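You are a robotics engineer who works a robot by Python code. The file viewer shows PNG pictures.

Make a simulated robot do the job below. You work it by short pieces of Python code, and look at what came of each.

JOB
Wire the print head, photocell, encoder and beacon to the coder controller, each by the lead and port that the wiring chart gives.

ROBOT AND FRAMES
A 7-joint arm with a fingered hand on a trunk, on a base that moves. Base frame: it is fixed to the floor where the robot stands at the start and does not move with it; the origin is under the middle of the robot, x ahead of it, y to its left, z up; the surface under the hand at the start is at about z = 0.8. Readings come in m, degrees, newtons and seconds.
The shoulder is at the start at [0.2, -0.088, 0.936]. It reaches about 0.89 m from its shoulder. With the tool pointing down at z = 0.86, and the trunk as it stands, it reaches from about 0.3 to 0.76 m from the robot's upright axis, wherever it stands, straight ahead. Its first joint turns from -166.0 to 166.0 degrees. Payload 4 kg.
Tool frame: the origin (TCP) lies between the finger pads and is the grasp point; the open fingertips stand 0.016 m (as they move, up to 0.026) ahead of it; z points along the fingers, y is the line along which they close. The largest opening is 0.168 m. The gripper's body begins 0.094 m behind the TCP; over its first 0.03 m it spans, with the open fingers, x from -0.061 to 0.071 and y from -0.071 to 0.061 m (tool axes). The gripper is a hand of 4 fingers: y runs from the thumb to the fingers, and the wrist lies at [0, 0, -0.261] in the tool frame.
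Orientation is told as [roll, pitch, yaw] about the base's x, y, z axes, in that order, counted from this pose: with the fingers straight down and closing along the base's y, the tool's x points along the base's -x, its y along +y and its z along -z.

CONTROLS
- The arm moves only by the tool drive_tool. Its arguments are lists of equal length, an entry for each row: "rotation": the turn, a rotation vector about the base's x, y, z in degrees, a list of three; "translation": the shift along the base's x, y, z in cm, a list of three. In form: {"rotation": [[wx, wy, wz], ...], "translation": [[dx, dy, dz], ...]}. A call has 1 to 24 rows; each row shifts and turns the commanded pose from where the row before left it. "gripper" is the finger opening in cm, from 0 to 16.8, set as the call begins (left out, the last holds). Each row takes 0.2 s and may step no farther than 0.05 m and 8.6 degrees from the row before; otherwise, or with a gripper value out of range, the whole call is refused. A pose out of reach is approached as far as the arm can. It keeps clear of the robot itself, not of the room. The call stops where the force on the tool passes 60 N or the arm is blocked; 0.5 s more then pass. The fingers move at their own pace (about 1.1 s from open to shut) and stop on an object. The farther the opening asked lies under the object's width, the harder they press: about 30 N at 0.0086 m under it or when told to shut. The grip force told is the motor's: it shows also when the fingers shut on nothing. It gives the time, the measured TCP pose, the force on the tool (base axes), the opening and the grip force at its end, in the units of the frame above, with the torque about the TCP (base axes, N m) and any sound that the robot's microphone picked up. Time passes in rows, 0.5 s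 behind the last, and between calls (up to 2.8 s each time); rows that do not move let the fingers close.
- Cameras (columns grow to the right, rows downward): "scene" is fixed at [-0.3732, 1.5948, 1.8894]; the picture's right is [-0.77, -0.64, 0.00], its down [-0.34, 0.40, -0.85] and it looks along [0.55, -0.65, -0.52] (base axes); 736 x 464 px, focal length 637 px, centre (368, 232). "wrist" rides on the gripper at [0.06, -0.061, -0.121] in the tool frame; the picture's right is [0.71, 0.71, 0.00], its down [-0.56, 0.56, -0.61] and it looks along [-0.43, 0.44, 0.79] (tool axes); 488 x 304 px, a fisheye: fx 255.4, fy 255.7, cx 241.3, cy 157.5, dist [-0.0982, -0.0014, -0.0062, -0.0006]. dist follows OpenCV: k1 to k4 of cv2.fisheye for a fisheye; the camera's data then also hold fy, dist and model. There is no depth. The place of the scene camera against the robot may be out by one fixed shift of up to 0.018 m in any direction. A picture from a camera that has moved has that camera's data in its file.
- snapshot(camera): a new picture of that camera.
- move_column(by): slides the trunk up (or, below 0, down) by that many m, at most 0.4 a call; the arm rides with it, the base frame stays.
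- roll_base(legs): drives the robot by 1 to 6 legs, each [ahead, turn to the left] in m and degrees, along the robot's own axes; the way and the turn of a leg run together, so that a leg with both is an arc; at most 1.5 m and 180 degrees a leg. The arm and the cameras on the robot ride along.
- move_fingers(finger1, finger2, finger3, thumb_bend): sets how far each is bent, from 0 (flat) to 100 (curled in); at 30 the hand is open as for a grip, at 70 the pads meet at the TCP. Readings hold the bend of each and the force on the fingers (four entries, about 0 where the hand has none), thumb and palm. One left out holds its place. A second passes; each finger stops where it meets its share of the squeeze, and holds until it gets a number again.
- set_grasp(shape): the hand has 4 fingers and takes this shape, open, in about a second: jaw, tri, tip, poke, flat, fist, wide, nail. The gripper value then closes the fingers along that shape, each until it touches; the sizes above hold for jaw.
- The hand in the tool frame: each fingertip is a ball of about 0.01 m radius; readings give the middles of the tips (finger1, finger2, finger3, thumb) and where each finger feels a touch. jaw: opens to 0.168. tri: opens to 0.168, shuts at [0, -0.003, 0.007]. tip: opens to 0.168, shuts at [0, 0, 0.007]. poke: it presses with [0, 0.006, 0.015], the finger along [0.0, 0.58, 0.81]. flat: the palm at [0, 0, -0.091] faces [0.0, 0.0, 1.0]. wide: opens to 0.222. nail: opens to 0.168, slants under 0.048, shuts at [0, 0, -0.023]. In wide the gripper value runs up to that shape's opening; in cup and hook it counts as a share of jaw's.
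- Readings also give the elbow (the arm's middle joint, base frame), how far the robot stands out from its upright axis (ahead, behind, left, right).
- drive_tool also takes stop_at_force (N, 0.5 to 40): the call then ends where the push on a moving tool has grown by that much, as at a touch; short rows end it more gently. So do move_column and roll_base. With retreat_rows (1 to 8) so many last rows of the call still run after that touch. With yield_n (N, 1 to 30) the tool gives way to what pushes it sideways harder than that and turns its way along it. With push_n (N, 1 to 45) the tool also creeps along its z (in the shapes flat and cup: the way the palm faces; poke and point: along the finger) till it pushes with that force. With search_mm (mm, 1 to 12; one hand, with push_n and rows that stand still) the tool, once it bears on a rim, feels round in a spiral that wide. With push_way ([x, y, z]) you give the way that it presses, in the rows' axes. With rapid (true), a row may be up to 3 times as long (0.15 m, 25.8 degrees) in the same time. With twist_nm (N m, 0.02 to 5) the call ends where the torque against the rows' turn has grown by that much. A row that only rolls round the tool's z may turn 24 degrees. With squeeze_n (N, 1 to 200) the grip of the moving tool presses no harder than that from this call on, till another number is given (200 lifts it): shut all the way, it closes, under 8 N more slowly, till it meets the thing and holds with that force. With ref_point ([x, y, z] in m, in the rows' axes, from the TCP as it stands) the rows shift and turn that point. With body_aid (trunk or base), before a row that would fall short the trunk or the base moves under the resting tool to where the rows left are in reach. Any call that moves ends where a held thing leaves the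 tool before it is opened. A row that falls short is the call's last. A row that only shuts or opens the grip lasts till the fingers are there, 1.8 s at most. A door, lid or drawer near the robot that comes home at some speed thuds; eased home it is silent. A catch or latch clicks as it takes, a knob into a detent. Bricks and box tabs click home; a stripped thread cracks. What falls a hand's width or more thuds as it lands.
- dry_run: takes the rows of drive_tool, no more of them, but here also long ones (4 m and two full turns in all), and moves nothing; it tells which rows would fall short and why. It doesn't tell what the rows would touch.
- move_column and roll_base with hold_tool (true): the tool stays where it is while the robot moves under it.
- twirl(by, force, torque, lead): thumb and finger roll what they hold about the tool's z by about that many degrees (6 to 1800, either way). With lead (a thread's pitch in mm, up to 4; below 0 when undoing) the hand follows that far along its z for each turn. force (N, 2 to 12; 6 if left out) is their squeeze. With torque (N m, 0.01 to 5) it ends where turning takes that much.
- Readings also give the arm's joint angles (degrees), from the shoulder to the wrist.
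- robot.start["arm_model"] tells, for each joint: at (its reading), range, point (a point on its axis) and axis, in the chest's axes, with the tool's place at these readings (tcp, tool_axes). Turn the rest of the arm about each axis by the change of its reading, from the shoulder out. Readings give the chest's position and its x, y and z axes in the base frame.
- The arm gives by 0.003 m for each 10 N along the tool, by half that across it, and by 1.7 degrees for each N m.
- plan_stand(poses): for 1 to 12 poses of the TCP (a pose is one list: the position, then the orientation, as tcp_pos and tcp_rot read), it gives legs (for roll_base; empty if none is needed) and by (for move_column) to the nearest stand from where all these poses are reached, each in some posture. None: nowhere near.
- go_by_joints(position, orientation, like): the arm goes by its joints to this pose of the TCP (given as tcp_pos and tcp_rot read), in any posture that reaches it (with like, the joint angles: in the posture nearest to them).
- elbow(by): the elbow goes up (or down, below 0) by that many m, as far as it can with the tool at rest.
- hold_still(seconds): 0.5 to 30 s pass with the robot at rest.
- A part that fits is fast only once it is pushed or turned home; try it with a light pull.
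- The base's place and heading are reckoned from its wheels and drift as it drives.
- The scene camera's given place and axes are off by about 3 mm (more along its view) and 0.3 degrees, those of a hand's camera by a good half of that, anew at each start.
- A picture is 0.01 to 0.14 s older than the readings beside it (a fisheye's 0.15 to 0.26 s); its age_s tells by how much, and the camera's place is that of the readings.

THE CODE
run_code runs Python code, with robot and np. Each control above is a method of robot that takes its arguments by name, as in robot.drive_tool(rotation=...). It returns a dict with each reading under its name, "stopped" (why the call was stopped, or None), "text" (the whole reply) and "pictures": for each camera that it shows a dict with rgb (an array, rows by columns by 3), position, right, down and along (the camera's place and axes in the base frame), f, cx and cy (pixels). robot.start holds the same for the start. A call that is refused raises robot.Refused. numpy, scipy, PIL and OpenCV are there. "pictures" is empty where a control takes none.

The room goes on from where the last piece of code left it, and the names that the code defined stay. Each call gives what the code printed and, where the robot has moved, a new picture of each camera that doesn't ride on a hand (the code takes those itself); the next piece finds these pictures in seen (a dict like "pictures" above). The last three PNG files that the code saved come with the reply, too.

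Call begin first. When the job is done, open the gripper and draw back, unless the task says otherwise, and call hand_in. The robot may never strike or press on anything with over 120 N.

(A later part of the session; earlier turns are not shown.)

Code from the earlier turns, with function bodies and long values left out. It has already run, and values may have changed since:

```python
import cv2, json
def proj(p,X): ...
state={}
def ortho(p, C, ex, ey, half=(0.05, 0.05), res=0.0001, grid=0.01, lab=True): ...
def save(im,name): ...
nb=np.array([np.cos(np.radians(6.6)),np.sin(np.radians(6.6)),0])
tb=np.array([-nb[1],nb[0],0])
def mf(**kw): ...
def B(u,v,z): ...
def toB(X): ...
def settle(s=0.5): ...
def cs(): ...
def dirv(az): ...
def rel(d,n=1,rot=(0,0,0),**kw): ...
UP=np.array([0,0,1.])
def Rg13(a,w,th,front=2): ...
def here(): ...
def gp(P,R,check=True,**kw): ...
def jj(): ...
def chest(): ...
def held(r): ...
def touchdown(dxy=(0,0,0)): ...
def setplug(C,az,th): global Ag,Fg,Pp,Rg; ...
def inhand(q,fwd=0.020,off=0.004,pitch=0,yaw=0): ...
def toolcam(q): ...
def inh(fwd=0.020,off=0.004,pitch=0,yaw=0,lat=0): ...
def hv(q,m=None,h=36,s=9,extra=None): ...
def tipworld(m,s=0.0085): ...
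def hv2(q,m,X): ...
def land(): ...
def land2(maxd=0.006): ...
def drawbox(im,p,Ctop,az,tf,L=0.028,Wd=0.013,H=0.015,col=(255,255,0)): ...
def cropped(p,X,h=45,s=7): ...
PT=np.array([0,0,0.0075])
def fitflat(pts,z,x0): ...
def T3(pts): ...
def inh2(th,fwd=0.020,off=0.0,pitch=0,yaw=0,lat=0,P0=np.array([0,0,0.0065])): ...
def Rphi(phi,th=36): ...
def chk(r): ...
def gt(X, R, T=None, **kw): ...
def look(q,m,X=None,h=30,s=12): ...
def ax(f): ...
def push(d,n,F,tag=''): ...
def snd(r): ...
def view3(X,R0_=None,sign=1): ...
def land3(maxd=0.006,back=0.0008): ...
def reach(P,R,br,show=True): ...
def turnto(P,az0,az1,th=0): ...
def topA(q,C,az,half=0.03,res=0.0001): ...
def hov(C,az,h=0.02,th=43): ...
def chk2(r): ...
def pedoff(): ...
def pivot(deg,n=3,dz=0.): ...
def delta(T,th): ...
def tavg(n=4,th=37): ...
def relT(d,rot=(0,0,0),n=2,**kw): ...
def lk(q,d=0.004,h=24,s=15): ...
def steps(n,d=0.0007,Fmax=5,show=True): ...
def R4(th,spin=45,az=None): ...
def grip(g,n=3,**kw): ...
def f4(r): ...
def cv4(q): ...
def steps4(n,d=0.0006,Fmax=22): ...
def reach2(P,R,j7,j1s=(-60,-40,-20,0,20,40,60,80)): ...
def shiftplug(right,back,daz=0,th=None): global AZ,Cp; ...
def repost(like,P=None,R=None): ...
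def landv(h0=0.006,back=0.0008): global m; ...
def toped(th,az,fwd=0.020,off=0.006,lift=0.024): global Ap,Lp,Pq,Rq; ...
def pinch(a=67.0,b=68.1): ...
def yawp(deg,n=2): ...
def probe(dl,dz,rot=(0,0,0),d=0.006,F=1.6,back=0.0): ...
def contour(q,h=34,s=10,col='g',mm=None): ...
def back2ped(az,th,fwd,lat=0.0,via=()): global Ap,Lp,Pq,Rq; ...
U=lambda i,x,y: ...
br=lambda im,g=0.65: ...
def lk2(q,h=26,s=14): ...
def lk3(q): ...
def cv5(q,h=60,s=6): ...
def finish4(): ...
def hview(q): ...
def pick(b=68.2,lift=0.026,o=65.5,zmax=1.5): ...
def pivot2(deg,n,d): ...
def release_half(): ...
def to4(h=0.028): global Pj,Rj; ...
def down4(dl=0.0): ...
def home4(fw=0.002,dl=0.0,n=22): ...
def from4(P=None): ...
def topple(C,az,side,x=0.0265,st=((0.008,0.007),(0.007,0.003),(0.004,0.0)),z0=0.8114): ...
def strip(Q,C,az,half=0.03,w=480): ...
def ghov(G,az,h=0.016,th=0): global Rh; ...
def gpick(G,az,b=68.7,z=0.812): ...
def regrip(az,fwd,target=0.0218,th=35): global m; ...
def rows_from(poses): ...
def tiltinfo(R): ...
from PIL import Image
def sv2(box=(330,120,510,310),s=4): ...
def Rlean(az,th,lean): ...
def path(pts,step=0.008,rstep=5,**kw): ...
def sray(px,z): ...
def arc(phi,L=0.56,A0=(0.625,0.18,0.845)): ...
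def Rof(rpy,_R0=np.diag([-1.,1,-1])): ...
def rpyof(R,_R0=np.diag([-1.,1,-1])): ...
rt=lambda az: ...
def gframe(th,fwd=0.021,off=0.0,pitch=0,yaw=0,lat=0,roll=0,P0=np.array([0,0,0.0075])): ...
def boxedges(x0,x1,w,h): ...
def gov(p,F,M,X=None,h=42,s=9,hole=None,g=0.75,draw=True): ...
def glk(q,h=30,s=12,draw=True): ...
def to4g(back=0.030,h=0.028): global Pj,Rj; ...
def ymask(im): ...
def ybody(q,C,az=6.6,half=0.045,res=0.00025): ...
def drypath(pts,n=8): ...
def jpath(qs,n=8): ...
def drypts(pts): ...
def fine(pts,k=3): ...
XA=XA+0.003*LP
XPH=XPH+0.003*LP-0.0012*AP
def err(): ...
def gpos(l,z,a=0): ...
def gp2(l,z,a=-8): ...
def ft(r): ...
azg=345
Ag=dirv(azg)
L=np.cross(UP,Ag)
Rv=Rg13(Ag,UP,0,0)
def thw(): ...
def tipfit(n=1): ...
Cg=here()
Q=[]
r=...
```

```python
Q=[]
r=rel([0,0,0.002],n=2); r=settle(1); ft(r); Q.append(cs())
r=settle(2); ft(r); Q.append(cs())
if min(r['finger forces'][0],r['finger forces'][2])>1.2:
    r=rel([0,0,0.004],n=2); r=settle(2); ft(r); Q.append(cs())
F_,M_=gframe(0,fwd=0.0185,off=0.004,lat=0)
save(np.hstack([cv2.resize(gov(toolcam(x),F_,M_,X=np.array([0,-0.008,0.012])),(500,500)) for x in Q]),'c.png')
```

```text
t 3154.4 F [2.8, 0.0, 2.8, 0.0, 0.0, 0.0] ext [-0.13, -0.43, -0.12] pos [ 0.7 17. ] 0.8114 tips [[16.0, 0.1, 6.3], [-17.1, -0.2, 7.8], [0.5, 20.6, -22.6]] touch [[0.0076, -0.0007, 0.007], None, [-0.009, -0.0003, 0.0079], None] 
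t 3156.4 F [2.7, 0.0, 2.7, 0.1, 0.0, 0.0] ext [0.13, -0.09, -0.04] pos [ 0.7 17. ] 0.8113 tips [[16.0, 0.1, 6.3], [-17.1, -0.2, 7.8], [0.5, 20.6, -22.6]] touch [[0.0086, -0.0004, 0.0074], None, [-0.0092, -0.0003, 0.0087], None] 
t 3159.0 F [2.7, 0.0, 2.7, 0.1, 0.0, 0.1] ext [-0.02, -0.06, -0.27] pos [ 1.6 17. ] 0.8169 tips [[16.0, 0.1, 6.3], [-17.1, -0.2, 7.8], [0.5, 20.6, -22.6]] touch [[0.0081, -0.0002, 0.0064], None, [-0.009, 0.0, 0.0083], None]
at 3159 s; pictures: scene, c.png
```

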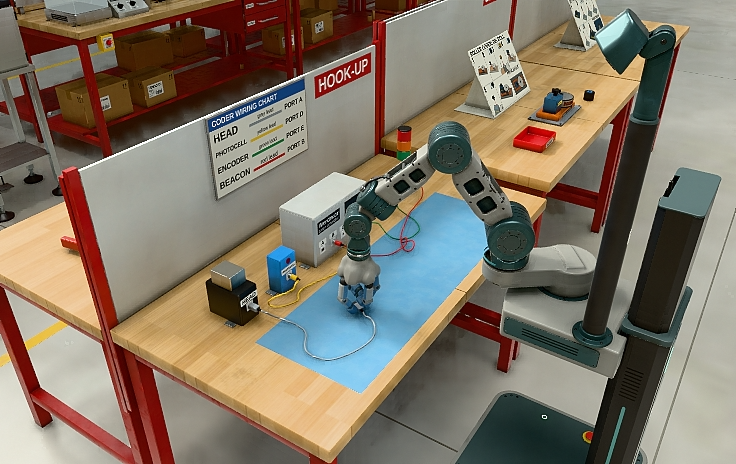

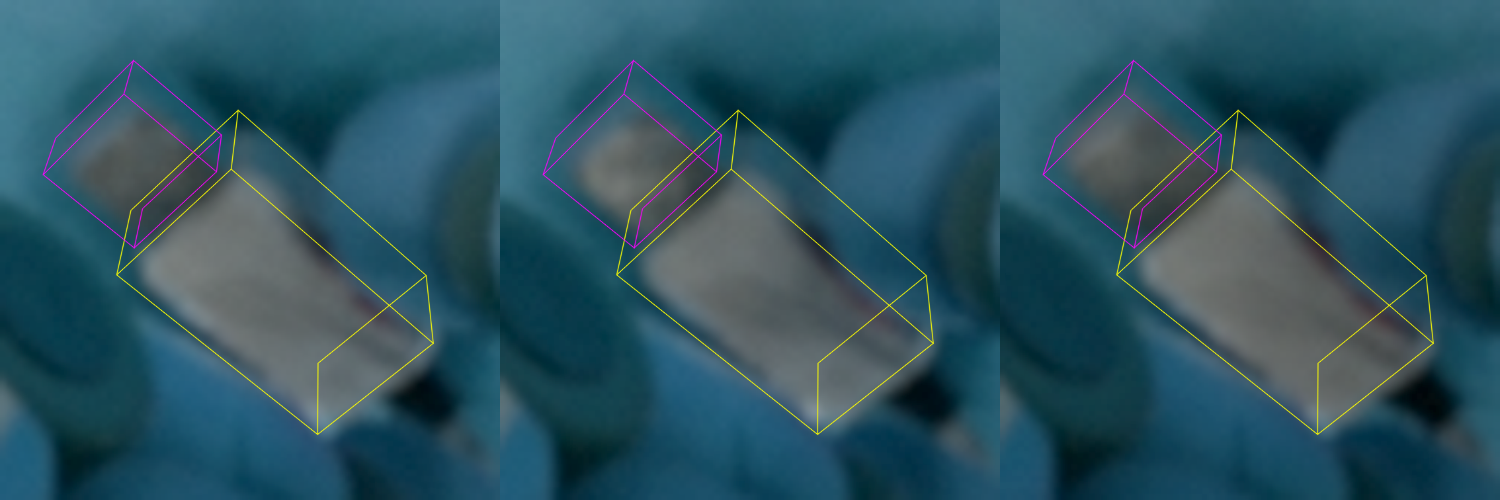

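```python
sc=robot.snapshot(camera='scene')['pictures']['scene']
box=(255,190,345,300); s=9
im=np.array(Image.fromarray(sc['rgb']).crop(box).resize(((box[2]-box[0])*s,(box[3]-box[1])*s),Image.BICUBIC))
for x in range(260,345,10):
    cv2.line(im,(int((x-box[0]+0.5)*s),0),(int((x-box[0]+0.5)*s),12),(255,0,0),1); cv2.putText(im,str(x),(int((x-box[0]+0.5)*s)+2,24),0,0.4,(255,0,0),1)
for y in range(190,300,10):
    cv2.line(im,(0,int((y-box[1]+0.5)*s)),(12,int((y-box[1]+0.5)*s)),(255,0,0),1); cv2.putText(im,str(y),(14,int((y-box[1]+0.5)*s)+4),0,0.4,(255,0,0),1)
save(im,'c.png')
print(proj(sc,XA) if 'dist' not in sc or sc.get('dist') is None else 'x')
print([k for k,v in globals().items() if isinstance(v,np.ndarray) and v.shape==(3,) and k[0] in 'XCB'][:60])
```

```text
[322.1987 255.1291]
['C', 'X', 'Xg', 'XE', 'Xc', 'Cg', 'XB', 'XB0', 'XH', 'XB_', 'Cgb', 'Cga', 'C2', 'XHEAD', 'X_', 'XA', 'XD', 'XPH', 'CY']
at 3159 s; pictures: c.png
```

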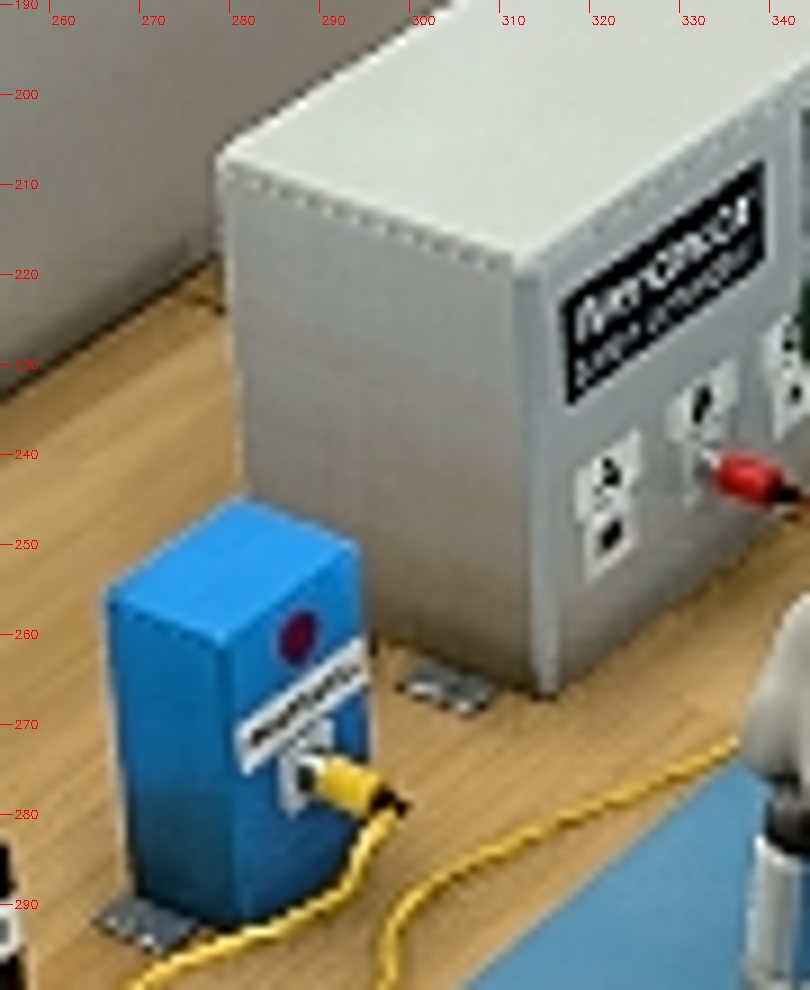

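```python
def splane(px,u):
    px=(px[0],px[1]+6.0)
    d=np.array(sc['along'])+(px[0]-sc['cx'])/sc['f']*np.array(sc['right'])+(px[1]-sc['cy'])/sc['f']*np.array(sc['down']); p=np.array(sc['position'])
    t=(u-toB(p)[0])/(d@nb); return toB(p+t*d)
print(toB(XA),toB(XPH))
for n_,px,u in [('A',(322.2,249.1),0.780),('ct',(312.8,219.3),0.782),('cb',(315.1,266.7),0.782),('plt',(279.6,260.6),0.780),('plb',(280.9,292.3),0.780),('prt',(294.3,250.1),0.780)]:
    print(n_,splane(px,u))
```

```text
[0.78   0.398  0.8487] [0.7774 0.554  0.849 ]
A [0.78   0.3979 0.8489]
ct [0.782  0.4318 0.9675]
cb [0.782  0.4327 0.8055]
plt [0.78   0.5838 0.9157]
plb [0.78   0.5898 0.8131]
prt [0.78   0.5215 0.9146]
at 3159 s; pictures: none, as the robot has not moved
```

```python
azc=321.6
for name,(u,v,z) in dict(photo=(0.783,0.581,0.915),ctrl=(0.786,0.428,0.967)).items():
    for th in (0,12,24):
        R1=Rg13(dirv(azc),UP,th,0); R2=Rg13(dirv(azc),UP,40,0)
        pts=[(B(0.60,0.52,0.87),Rv),(B(u-0.09,v+0.02,z+0.03),R1),(B(u,v,z+0.025),R1),(B(u,v,z+0.012),R1),(B(u,v,z+0.007),R2),(B(u-0.06,v,z+0.03),R2)]
        print(name,th,drypts(fine(pts,3)))
```

```text
photo 0 would fall short: row 8, 9, 10, 11, 12, 13, 14, 15, 16, 17, 18 (row 8: the arm can't take that pose from this posture; short by 0.029 m and 0.0 degrees; no clear posture reaches the last pose from here; it does with the base 0.1 m ahead and 0.0 to th
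photo 12 would fall short: row 6, 7, 8, 9, 10, 11, 12, 13, 14, 15, 16, 17, 18 (row 6: the arm can't take that pose from this posture; short by 0.01 m and 2.0 degrees; no clear posture reaches the last pose from here; it does with the base 0.1 m ahead and 0.0 
photo 24 would fall short: row 6, 7, 8, 9, 10, 11, 12, 13, 14, 15, 16, 17, 18 (row 6: the arm can't take that pose from this posture; short by 0.015 m and 3.0 degrees; no clear posture reaches the last pose from here; it does with the base 0.1 m ahead and 0.0
ctrl 0 would fall short: row 9, 10, 11, 12, 14, 15, 16, 17, 18 (row 9: the arm can't take that pose from this posture; short by 0.009 m and 0.0 degrees; another posture of the arm reaches the last pose; with body_aid the robot looks for a place from which t
ctrl 12 would fall short: row 8, 9, 10, 11, 12, 13 (row 8: the arm can't take that pose from this posture; short by 0.014 m and 0.0 degrees; another posture of the arm reaches the last pose; with body_aid the robot looks for a place from which the rows are i
ctrl 24 would fall short: row 9, 10, 11, 12 (row 9: joint 7 at its end (1 is at the shoulder); short by 0.018 m and 0.0 degrees; another posture of the arm reaches the last pose; with body_aid the robot looks for a place from which the rows are in reach)
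at 3159 s; pictures: scene
```

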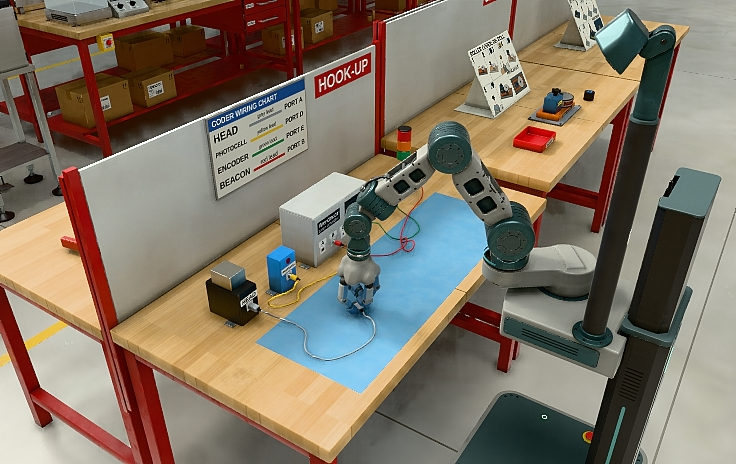

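```python
print(state['r']['trunk travel left (down, up)'],state['r']['chest position'])
def pose(P,R): return list(map(float,np.array(P)-R@PT))+list(map(float,rpyof(R)))
for name,(u,v,z) in dict(photo=(0.783,0.581,0.915),ctrl=(0.786,0.428,0.967)).items():
    for th in (0,15):
        R1=Rg13(dirv(azc),UP,th,0); R2=Rg13(dirv(azc),UP,40,0)
        out=robot.plan_stand(poses=[pose(B(u,v,z+0.03),R1),pose(B(u,v,z+0.012),R1),pose(B(u,v,z+0.007),R2)])
        print(name,th,out['text'][:300] if isinstance(out,dict) else out)
```

```text
[-0.557, 0.033] [0.0274, 0.2466, 1.0734]
photo 0 legs: [[0.15, 0.0]]
by: 0.0
photo 15 legs: [[0.0, 45.0], [0.1061, 0.0], [0.0, -45.0]]
by: 0.0
ctrl 0 legs: [[0.15, 0.0]]
by: 0.0
ctrl 15 legs: [[0.0, 45.0], [0.1061, 0.0], [0.0, -45.0]]
by: 0.0
at 3159 s; pictures: scene
```

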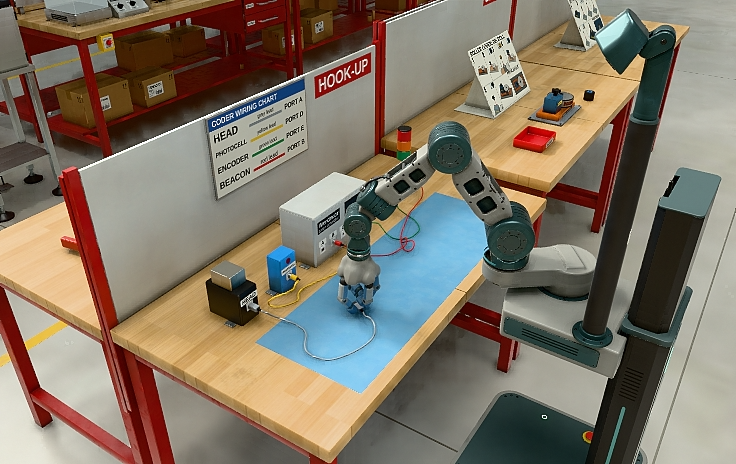

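```python
u,v,z=0.786,0.428,0.967
for azc in (325,332,340):
    for th in (18,25,30):
        R1=Rg13(dirv(azc),UP,th,0); R2=Rg13(dirv(azc),UP,40,0)
        pts=[(B(0.60,0.52,0.87),Rg13(dirv(345),UP,th,0)),(B(u-0.09,v+0.04,z+0.03),R1),(B(u,v,z+0.03),R1),(B(u,v,z+0.012),R1),(B(u,v,z+0.007),R2),(B(u-0.06,v,z+0.03),R2)]
        print(azc,th,drypts(fine(pts,3))[:150])
print(state['r']['stands out'])
```

```text
325 18 would fall short: row 9, 10, 11, 12 (row 9: the arm can't take that pose from this posture; short by 0.032 m and 0.0 degrees; another posture of the a
325 25 every row is in reach
325 30 every row is in reach
332 18 every row is in reach
332 25 every row is in reach
332 30 every row is in reach
340 18 every row is in reach
340 25 every row is in reach
340 30 every row is in reach
[0.566, 0.255, 0.347, 0.267]
at 3159 s; pictures: scene
```

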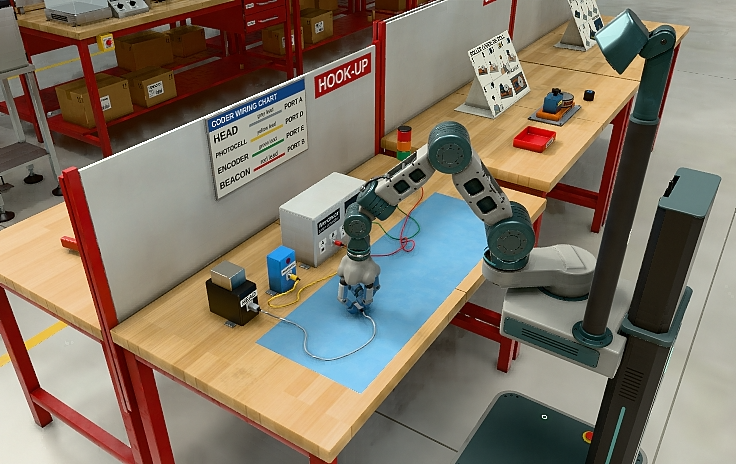

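```python
ims=[]
r=pivot(18,n=4,dz=0); r=settle(); ft(r)
r=rel([0,0,0.8153-here()[2]],n=2); r=settle(); ft(r)
for deg in (10,9,8):
    r=pivot2(deg,4,0.001*Ag); r=settle(); ft(r); print('theta',round(thw(),1))
    q=cs(); F_,M_=gframe(max(0,thw()-22),fwd=0.0175,off=0.004,lat=0); ims.append(cv2.resize(gov(toolcam(q),F_,M_,X=np.array([0,-0.008,0.012])),(500,500)))
    if min(r['finger forces'][0],r['finger forces'][2])<1.5 or r['mean force'][2]>3.5: break
save(np.hstack(ims),'c.png'); jj()
```

```text
t 3160.8 F [2.8, 0.0, 2.9, 0.0, 0.0, 0.0] ext [0.16, -0.37, 0.35] pos [ 1.2 15.8] 0.8166 tips [[15.4, -0.5, 6.7], [-17.1, -0.2, 7.8], [0.5, 20.6, -22.6]] touch [[0.0082, -0.0001, 0.0075], None, [-0.0089, -0.0002, 0.0085], None] 
t 3161.9 F [2.6, 0.1, 2.8, 0.0, 0.1, 0.0] ext [0.12, 0.12, -0.14] pos [ 1.5 16.1] 0.8154 tips [[15.4, -0.5, 6.7], [-17.1, -0.2, 7.8], [0.5, 20.6, -22.6]] touch [[0.0078, 0.0009, 0.0062], None, [-0.0091, 0.0, 0.0081], None] 
t 3163.6 F [3.0, 0.0, 2.8, 0.0, 0.0, 0.1] ext [0.5, -0.02, 0.52] pos [ 2.7 16.2] 0.8159 tips [[15.4, -0.5, 6.7], [-17.1, -0.2, 7.8], [0.5, 20.6, -22.6]] touch [[0.0079, 0.0001, 0.0069], None, [-0.0095, -0.0004, 0.0076], None] 
theta 27.9
t 3165.2 F [2.6, 0.0, 2.5, 0.0, 0.1, 0.0] ext [-0.03, 0.14, 0.13] pos [ 2.1 16.5] 0.8157 tips [[15.4, -0.5, 6.7], [-17.1, -0.2, 7.8], [0.5, 20.6, -22.6]] touch [[0.0076, -0.0008, 0.0064], None, [-0.0096, 0.0006, 0.0062], None] 
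theta 36.8
t 3167.0 F [2.5, 0.0, 2.5, 0.0, 0.0, 0.1] ext [0.02, -0.11, 0.25] pos [ 3.6 14.8] 0.8153 tips [[15.4, -0.5, 6.7], [-17.1, -0.2, 7.8], [0.5, 20.6, -22.6]] touch [[0.0079, 0.0, 0.0068], None, [-0.0093, -0.001, 0.0077], None] 
theta 45.1
J [-59.7, 1.8, 37.8, 130.5, 44.2, 1.4, -105.2] elbow [0.2325, 0.576, 1.2573] pinchB [0.5649 0.5216 0.8153]
at 3167 s; pictures: scene, c.png
```

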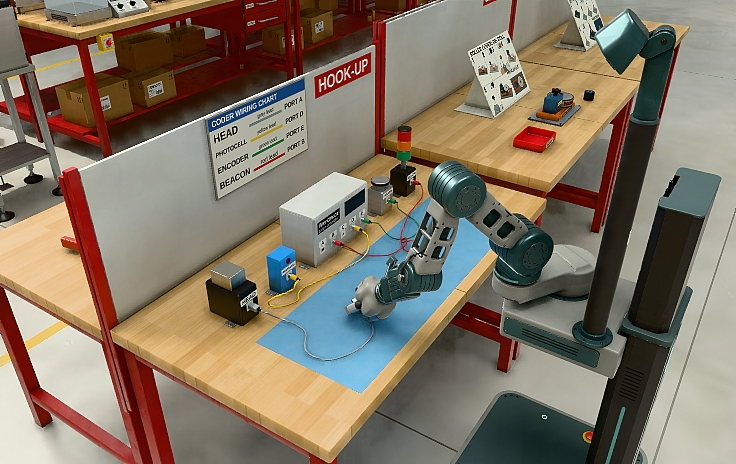

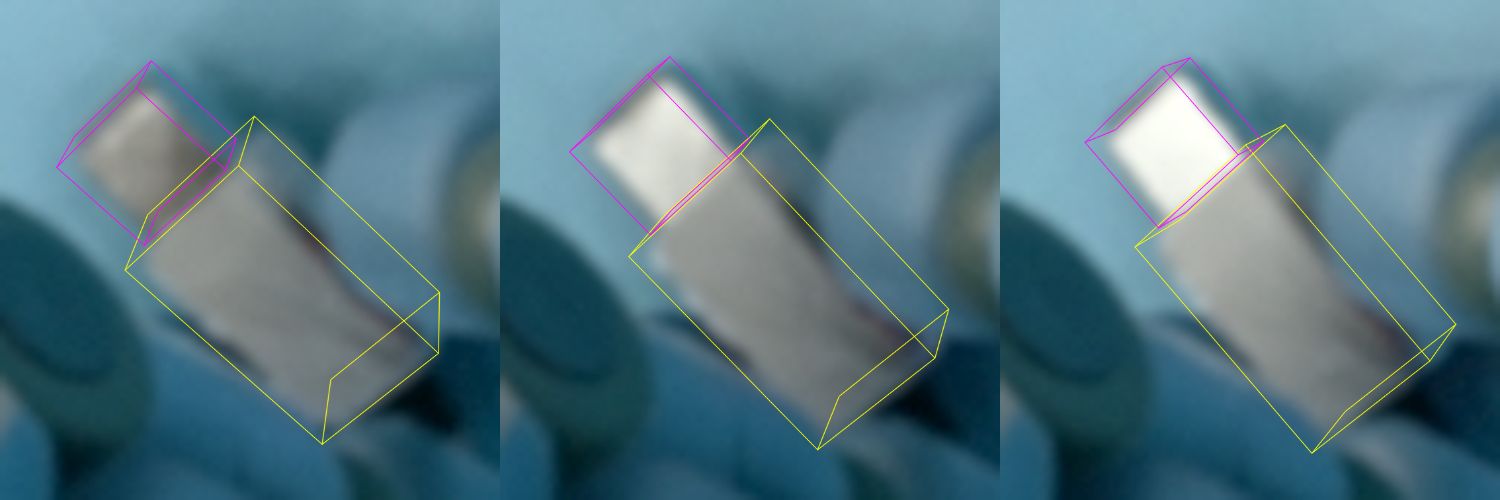

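```python
azc=328; R1=Rg13(dirv(azc),UP,28,0)
pts=[(here()+[0,0,0.012],state['R']),(B(0.60,0.52,0.85),Rg13(dirv(340),UP,30,0)),(B(0.66,0.50,0.92),Rg13(dirv(333),UP,28,0)),(B(0.72,0.475,0.99),R1),(B(0.752,0.452,0.995),R1)]
print(drypts(fine(pts+[(B(0.79,0.425,0.995),R1),(B(0.79,0.425,0.975),R1)],3)))
ims=[]
for P,R in pts:
    r=gp(P,R,step=0.008,rstep=4); chk2(r); q=cs(); F_,M_=gframe(25,fwd=0.0175,off=0.004,lat=-0.0005); ims.append(cv2.resize(gov(toolcam(q),F_,M_,X=np.array([0,-0.008,0.012])),(400,400)))
settle(); jj(); q=cs()
save(np.hstack(ims[1:]),'a.png')
save(np.hstack([br(ortho(q,B(0.785,0.428,0.967),-tb,-nb,half=(0.04,0.04),res=0.0001)),cv2.resize(sv2((250,150,400,300),5),(800,800))]),'c.png')
```

```text
every row is in reach
t=3167.7 f1=(15.4,6.7) f3=(-17.1,7.8) F=2.5,2.6 oth=0.1,0.0 grip=2.7 ext=[0.4, 0.8, 0.2] touch=[0.0081, 0.0002, 0.0068],[-0.009, -0.0001, 0.0079] 
t=3169.2 f1=(15.4,6.7) f3=(-17.1,7.8) F=2.6,2.6 oth=0.0,0.0 grip=3.0 ext=[0.1, -0.9, -0.2] touch=[0.0082, -0.0005, 0.007],[-0.009, 0.0005, 0.0065] 
t=3172.0 f1=(15.4,6.7) f3=(-17.1,7.8) F=2.5,2.5 oth=0.0,0.0 grip=2.6 ext=[-0.7, -0.2, -0.3] touch=[0.0079, 0.0007, 0.0074],[-0.0084, -0.0003, 0.0082] 
t=3175.6 f1=(15.4,6.7) f3=(-17.1,7.8) F=2.7,2.6 oth=0.0,0.0 grip=2.6 ext=[-0.4, -1.0, -1.1] touch=[0.0076, -0.0008, 0.0065],[-0.0084, 0.0, 0.0083] 
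t=3177.0 f1=(15.4,6.7) f3=(-17.1,7.8) F=2.6,2.6 oth=0.0,0.0 grip=2.7 ext=[0.1, -0.2, 0.8] touch=[0.008, -0.0005, 0.0066],[-0.0089, -0.0001, 0.0075] 
J [-37.1, 4.8, 36.7, 67.9, 50.7, 54.5, -155.9] elbow [0.3524, 0.4851, 1.2591] pinchB [0.7526 0.4522 0.9941]
at 3177 s; pictures: scene, a.png, c.png
```

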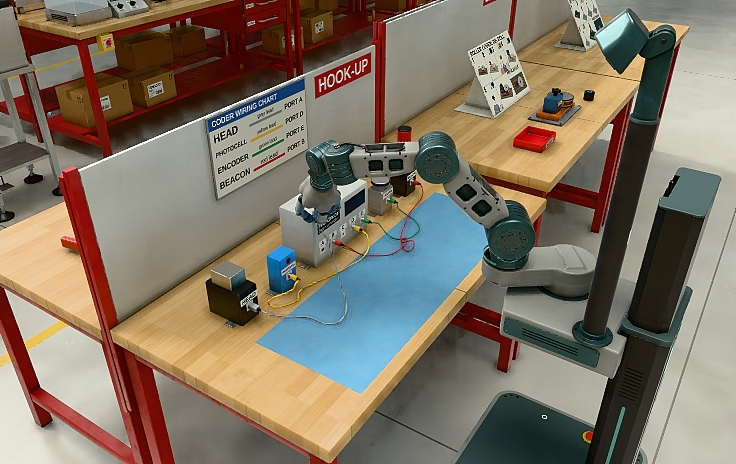

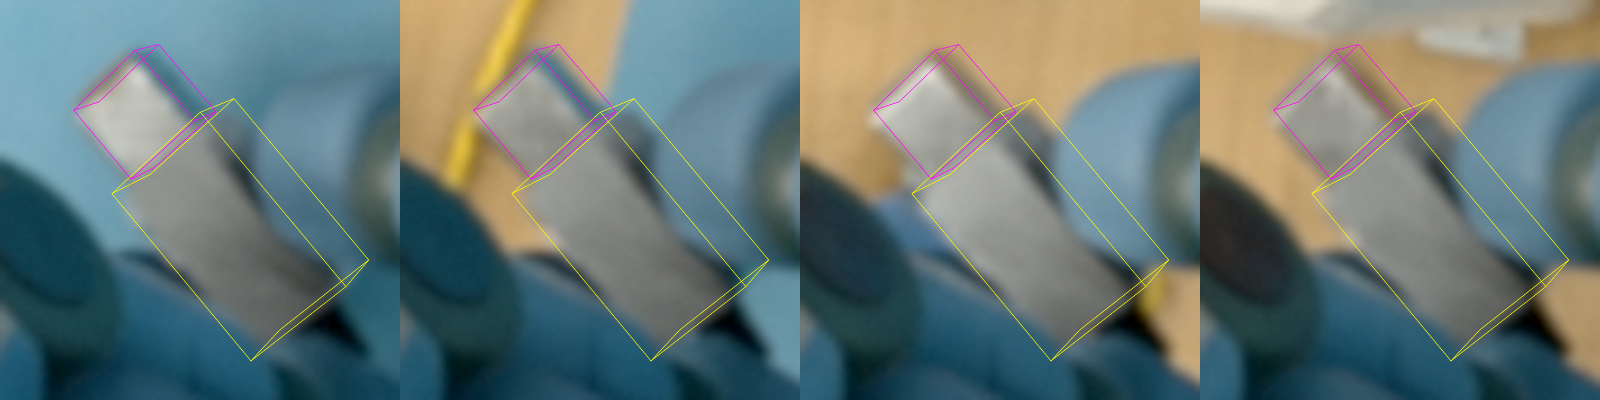

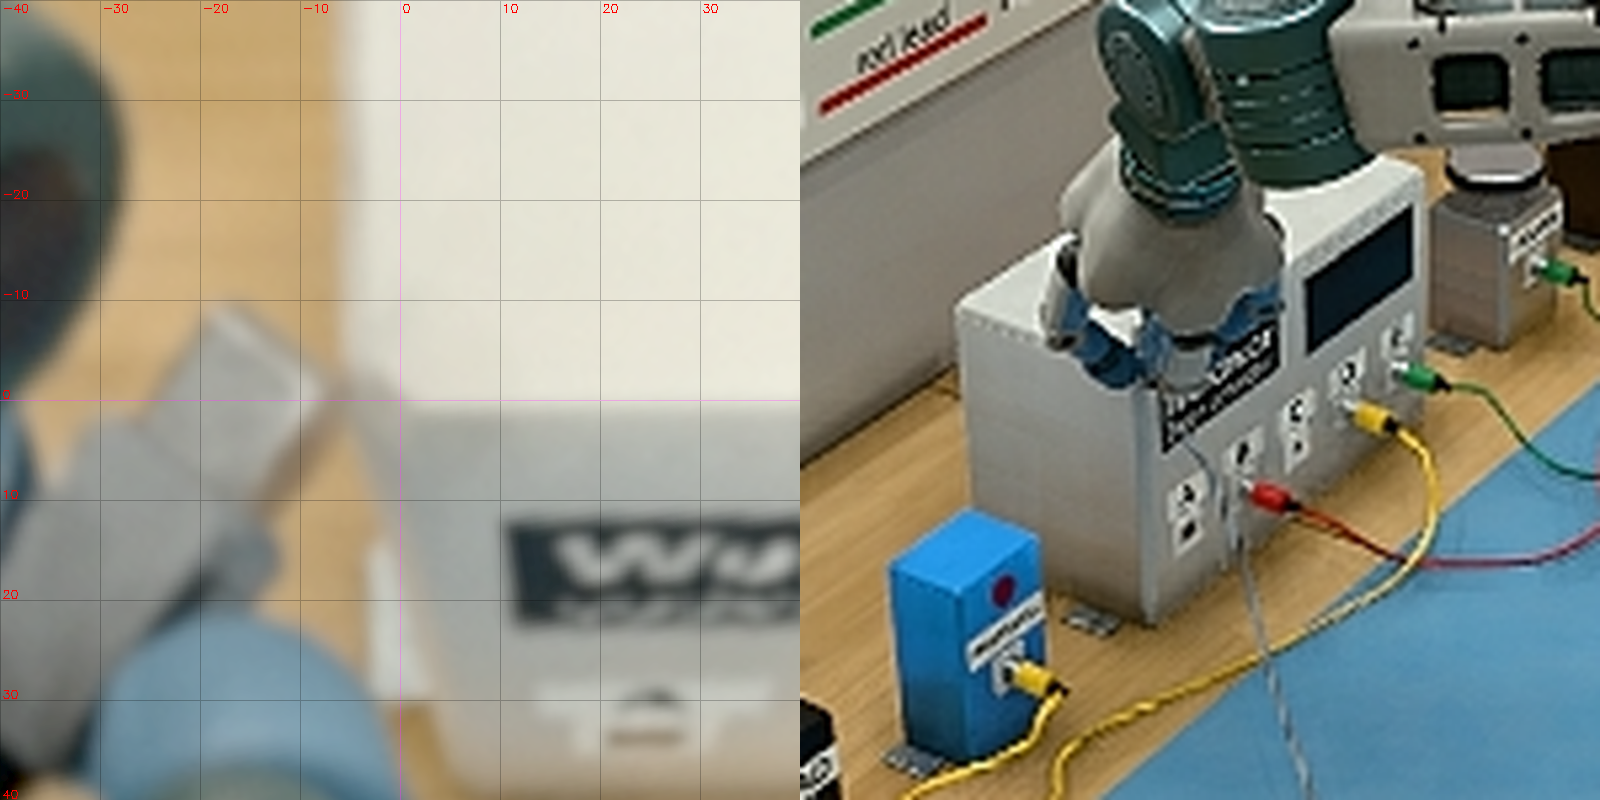

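```python
PC=B(0.7915,0.4252,0.967); Ag=dirv(azc); L=np.cross(UP,Ag); G=PC.copy()
r=gp(PC+[0,0,0.028],R1,step=0.006); chk2(r); r=gp(PC+[0,0,0.019],R1,step=0.003,stop_at_force=2); r=settle(); ft(r); jj(); q0=cs()
for i in range(14):
    r=rel([0,0,-0.0009]); r=settle(); ft(r)
    if r['mean force'][2]>0.7 or min(r['finger forces'][0],r['finger forces'][2])<1.5: break
q=cs(); F_,M_=gframe(28,fwd=0.0175,off=0.004,lat=-0.0005)
save(np.hstack([br(cv2.resize(topA(q0,PC,azc,0.04),(756,756))),gov(toolcam(q),F_,M_,X=np.array([0,-0.008,0.012]))]),'c.png')
```

```text
t=3179.5 f1=(15.4,6.7) f3=(-17.1,7.8) F=2.6,2.7 oth=0.0,0.0 grip=2.8 ext=[-0.1, 0.4, 0.1] touch=[0.0079, -0.0003, 0.007],[-0.0089, 0.0, 0.0084] 
t 3181.3 F [2.6, 0.0, 2.6, 0.0, 0.0, 0.1] ext [0.13, 0.25, -0.4] pos [-1.2  0.1] 0.9854 tips [[15.4, -0.5, 6.7], [-17.1, -0.2, 7.8], [0.5, 20.6, -22.6]] touch [[0.0078, -0.0006, 0.0068], None, [-0.0084, 0.0003, 0.0083], None] 
J [-32.8, 4.4, 43.1, 58.8, 50.3, 55.4, -160.1] elbow [0.3801, 0.4741, 1.2423] pinchB [0.7906 0.426  0.9854]
t 3182.2 F [2.5, 0.0, 2.6, 0.0, 0.0, 0.0] ext [-0.15, 0.02, -0.18] pos [-0.6  0.9] 0.985 tips [[15.4, -0.5, 6.7], [-17.1, -0.2, 7.8], [0.5, 20.6, -22.6]] touch [[0.0078, -0.0001, 0.0068], None, [-0.0086, -0.0001, 0.0078], None] 
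t 3183.0 F [2.6, 0.1, 2.6, 0.0, 0.0, 0.1] ext [0.08, -0.11, -0.31] pos [-0.8  1.6] 0.9837 tips [[15.4, -0.5, 6.7], [-17.1, -0.2, 7.8], [0.5, 20.6, -22.6]] touch [[0.0077, 0.0001, 0.0075], None, [-0.0092, 0.0009, 0.0076], None] 
t 3183.8 F [2.7, 0.1, 2.6, 0.1, 0.1, 0.1] ext [0.29, 0.1, -0.25] pos [-0.8  1.6] 0.9838 tips [[15.4, -0.5, 6.7], [-17.1, -0.2, 7.8], [0.5, 20.6, -22.6]] touch [[0.008, -0.0005, 0.0069], None, [-0.0093, 0.001, 0.0077], None] 
t 3184.9 F [2.8, 0.1, 2.7, 0.0, 0.0, 0.1] ext [0.16, -0.25, 0.67] pos [-0.1  0.8] 0.9822 tips [[15.6, -0.1, 6.2], [-17.1, -0.2, 7.8], [0.5, 20.6, -22.6]] touch [[0.0081, 0.0003, 0.0064], None, [-0.0083, -0.0005, 0.0075], None] 
t 3186.1 F [2.9, 0.1, 3.0, 0.0, 0.0, 0.0] ext [-0.09, 0.29, 1.0] pos [-0.8  1.9] 0.9824 tips [[15.6, -0.1, 6.2], [-17.1, -0.2, 7.8], [0.5, 20.6, -22.6]] touch [[0.0075, 0.0009, 0.007], None, [-0.0093, -0.0001, 0.0075], None]
at 3186 s; pictures: scene, c.png
```

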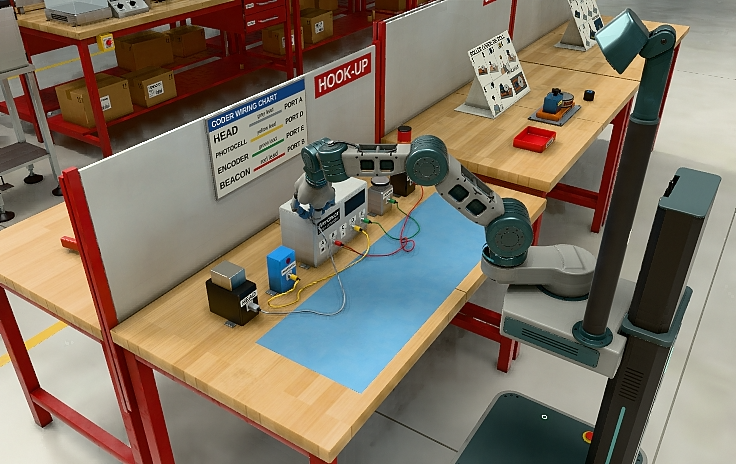

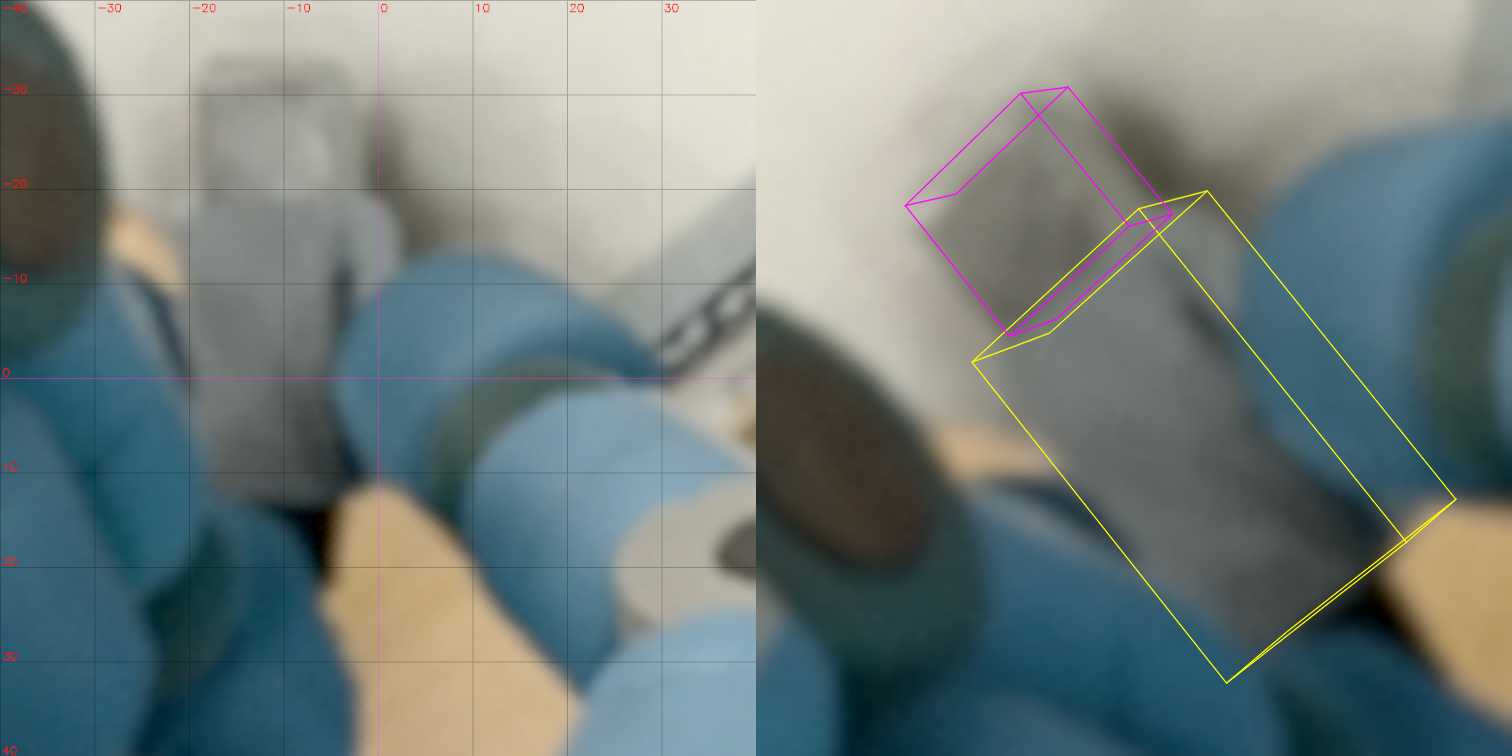

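```python
ims=[]
for deg,dz in [(4,-0.001),(3,-0.0012),(3,-0.0012),(0,-0.0012)]:
    r=pivot(deg,n=3,dz=dz); r=settle(); ft(r); print('theta',round(thw(),1))
    q=cs(); F_,M_=gframe(thw(),fwd=0.0175,off=0.002,lat=-0.0005); ims.append(cv2.resize(gov(toolcam(q),F_,M_,X=np.array([0,-0.008,0.012])),(400,400)))
    if min(r['finger forces'][0],r['finger forces'][2])<0.8 or r['mean force'][2]>7: break
save(np.hstack(ims),'c.png'); jj()
```

```text
t 3188.0 F [0.5, 0.0, 0.5, 0.0, 0.1, 0.0] ext [-0.34, 0.3, 0.98] pos [-0.3  0.3] 0.9796 tips [[13.2, -0.1, 3.9], [-21.6, 0.3, 7.0], [0.5, 20.6, -22.6]] touch [[0.0041, -0.0004, 0.0046], None, [-0.0131, 0.0001, 0.0063], None] 
theta 32.2
J [-34.3, 4.8, 41.2, 65.0, 49.1, 49.2, -156.1] elbow [0.3738, 0.4814, 1.2476] pinchB [0.7915 0.4257 0.9796]
at 3188 s; pictures: scene, c.png
```

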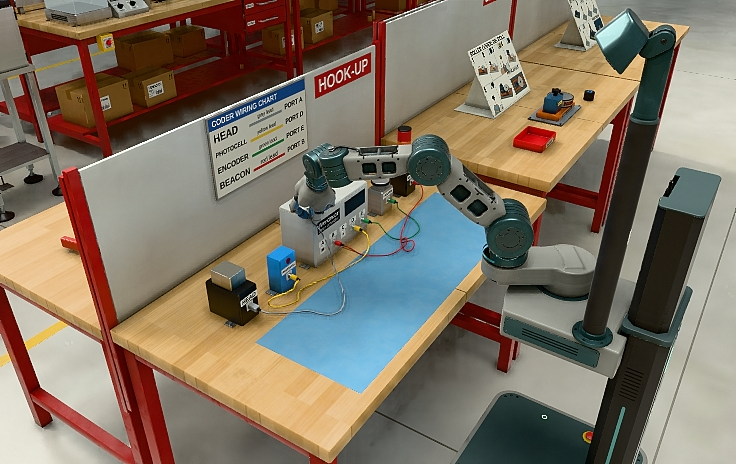

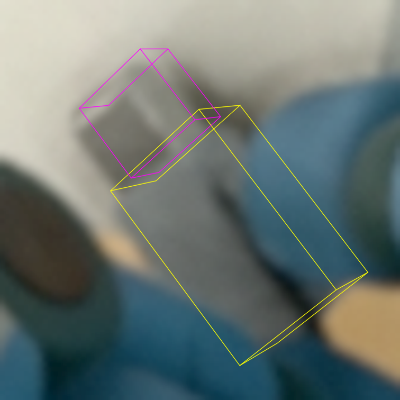

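```python
r=settle(1); ft(r); q=cs(); Ct=PC.copy(); Ct[2]=0.9715
save(np.hstack([br(cv2.resize(topA(q,Ct,azc,0.04),(756,756))),gov(toolcam(q),F_,M_,X=np.array([0,-0.008,0.012]),draw=False)]),'c.png')
save(sv2((285,185,345,245),12),'d.png')
```

```text
t 3189.5 F [6.8, 0.0, 0.0, 0.0, 0.0, 0.1] ext [-1.38, -0.61, 2.09] pos [-1.4 -0.7] 0.9832 tips [[16.9, 0.0, 9.1], [-20.5, 0.0, 6.8], [0.5, 20.6, -22.6]] touch [[0.0185, 0.0044, 0.0197], None, None, None]
at 3190 s; pictures: scene, c.png, d.png
```

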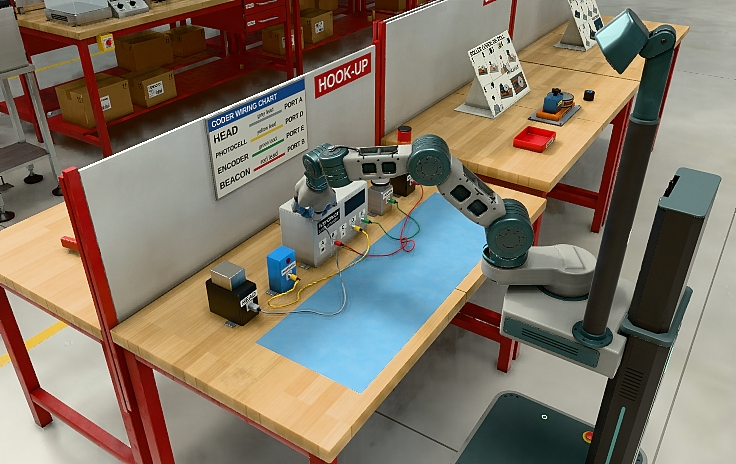

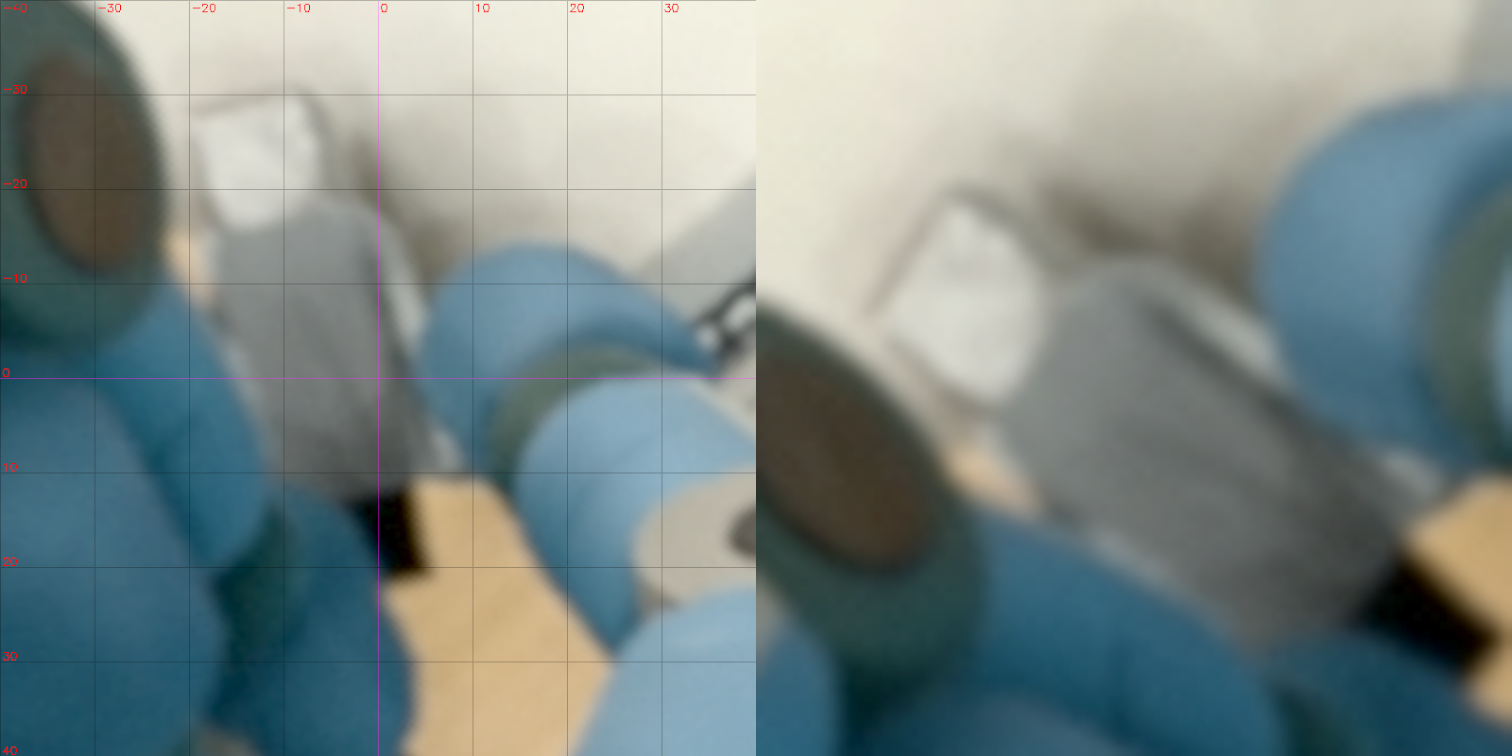

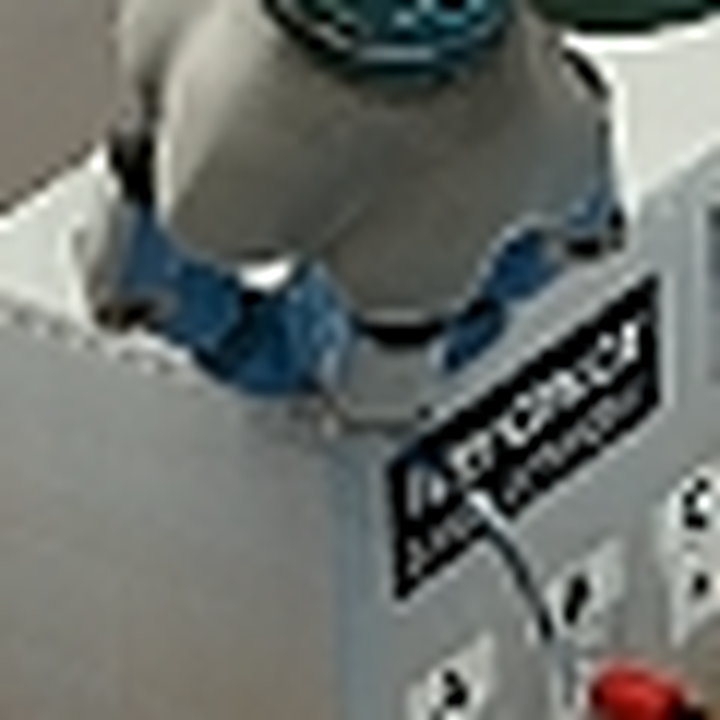

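```python
Q=[]
r=rel(-0.0045*Ag-0.004*L+[0,0,0.0008],n=4); ft(r); Q.append(cs())
r=mf(finger1=66.3,finger3=66.3); ft(r); Q.append(cs())
r=settle(0.5); ft(r); Q.append(cs())
Ct[2]=0.9845
strip(Q,Ct,azc,half=0.04)
```

```text
t 3191.7 F [2.5, 0.1, 2.5, 0.0, 0.1, 0.0] ext [0.7, -0.6, 0.1] pos [-3.8 -2.4] 0.981 tips [[22.9, 0.5, 9.4], [-10.2, 0.6, 4.7], [0.5, 20.6, -22.6]] touch [[0.0143, 0.0006, 0.007], None, [-0.0029, -0.0019, 0.0065], None] 
t 3192.9 F [0.0, 0.0, 0.1, 0.1, 0.0, 0.0] ext [-0.17, 0.09, 0.18] pos [-3.8 -2.2] 0.9808 tips [[18.1, -0.1, 7.2], [-18.6, 0.1, 3.3], [0.5, 20.6, -22.6]] touch [None, None, None, None] 
t 3193.6 F [0.2, 0.0, 0.1, 0.1, 0.0, 0.0] ext [-0.3, -0.01, -0.01] pos [-3.8 -2.2] 0.9808 tips [[18.1, -0.1, 7.2], [-18.6, 0.1, 3.3], [0.5, 20.6, -22.6]] touch [None, None, None, None]
at 3194 s; pictures: scene, c.png
```

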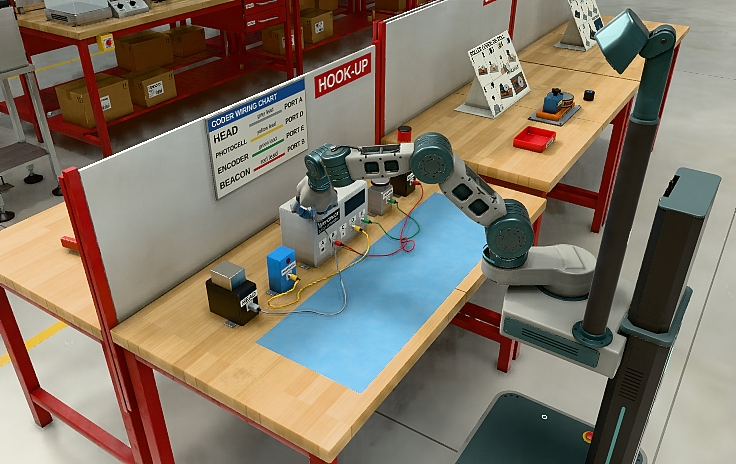

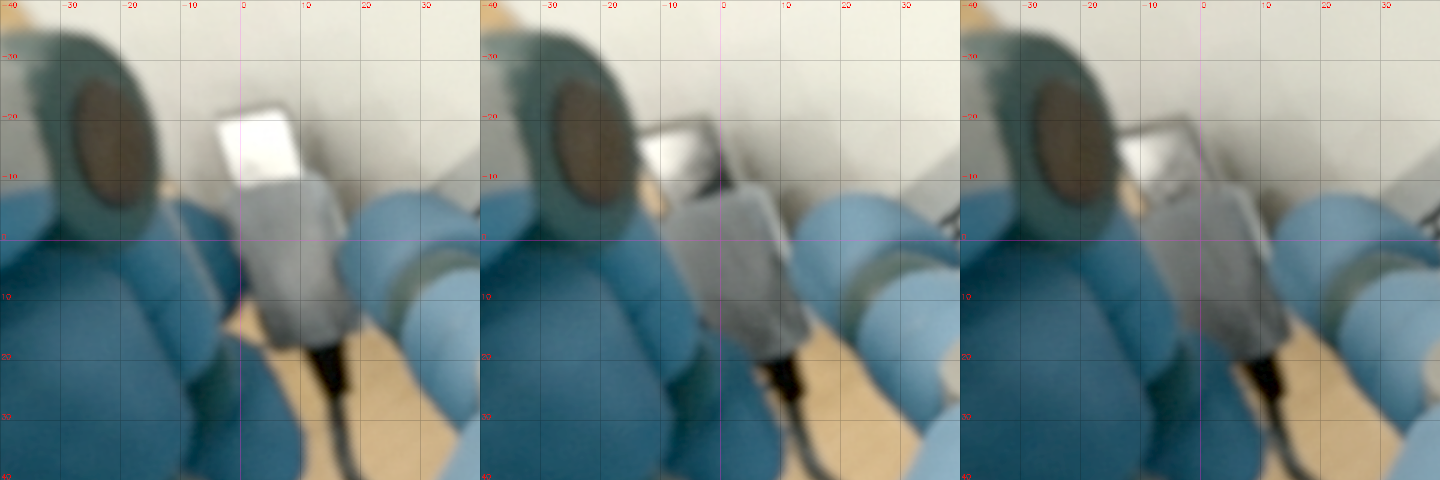

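```python
Q=[]
r=mf(finger1=65.2,finger3=65.2); ft(r); Q.append(cs())
r=rel(-0.004*dirv(346),n=4,rot=(0,0,8)); r=settle(); ft(r); Q.append(cs())
azh=azc+8
save(np.hstack([br(cv2.resize(topA(x,Ct,azc,0.04),(756,756)),0.8) for x in Q]),'c.png')
```

```text
t 3194.4 F [0.1, 0.1, 0.1, 0.0, 0.0, 0.0] ext [0.14, -0.38, -0.21] pos [-3.8 -2.2] 0.9808 tips [[19.8, 0.5, 7.1], [-19.7, 0.1, 6.6], [0.5, 20.6, -22.6]] touch [None, None, None, None] 
t 3196.3 F [0.0, 0.0, 0.0, 0.0, 0.0, 0.0] ext [0.0, 0.1, -0.03] pos [-8.8 -4.3] 0.9817 tips [[19.8, 0.5, 7.1], [-19.7, 0.1, 6.6], [0.5, 20.6, -22.6]] touch [None, None, None, None]
at 3196 s; pictures: scene, c.png
```

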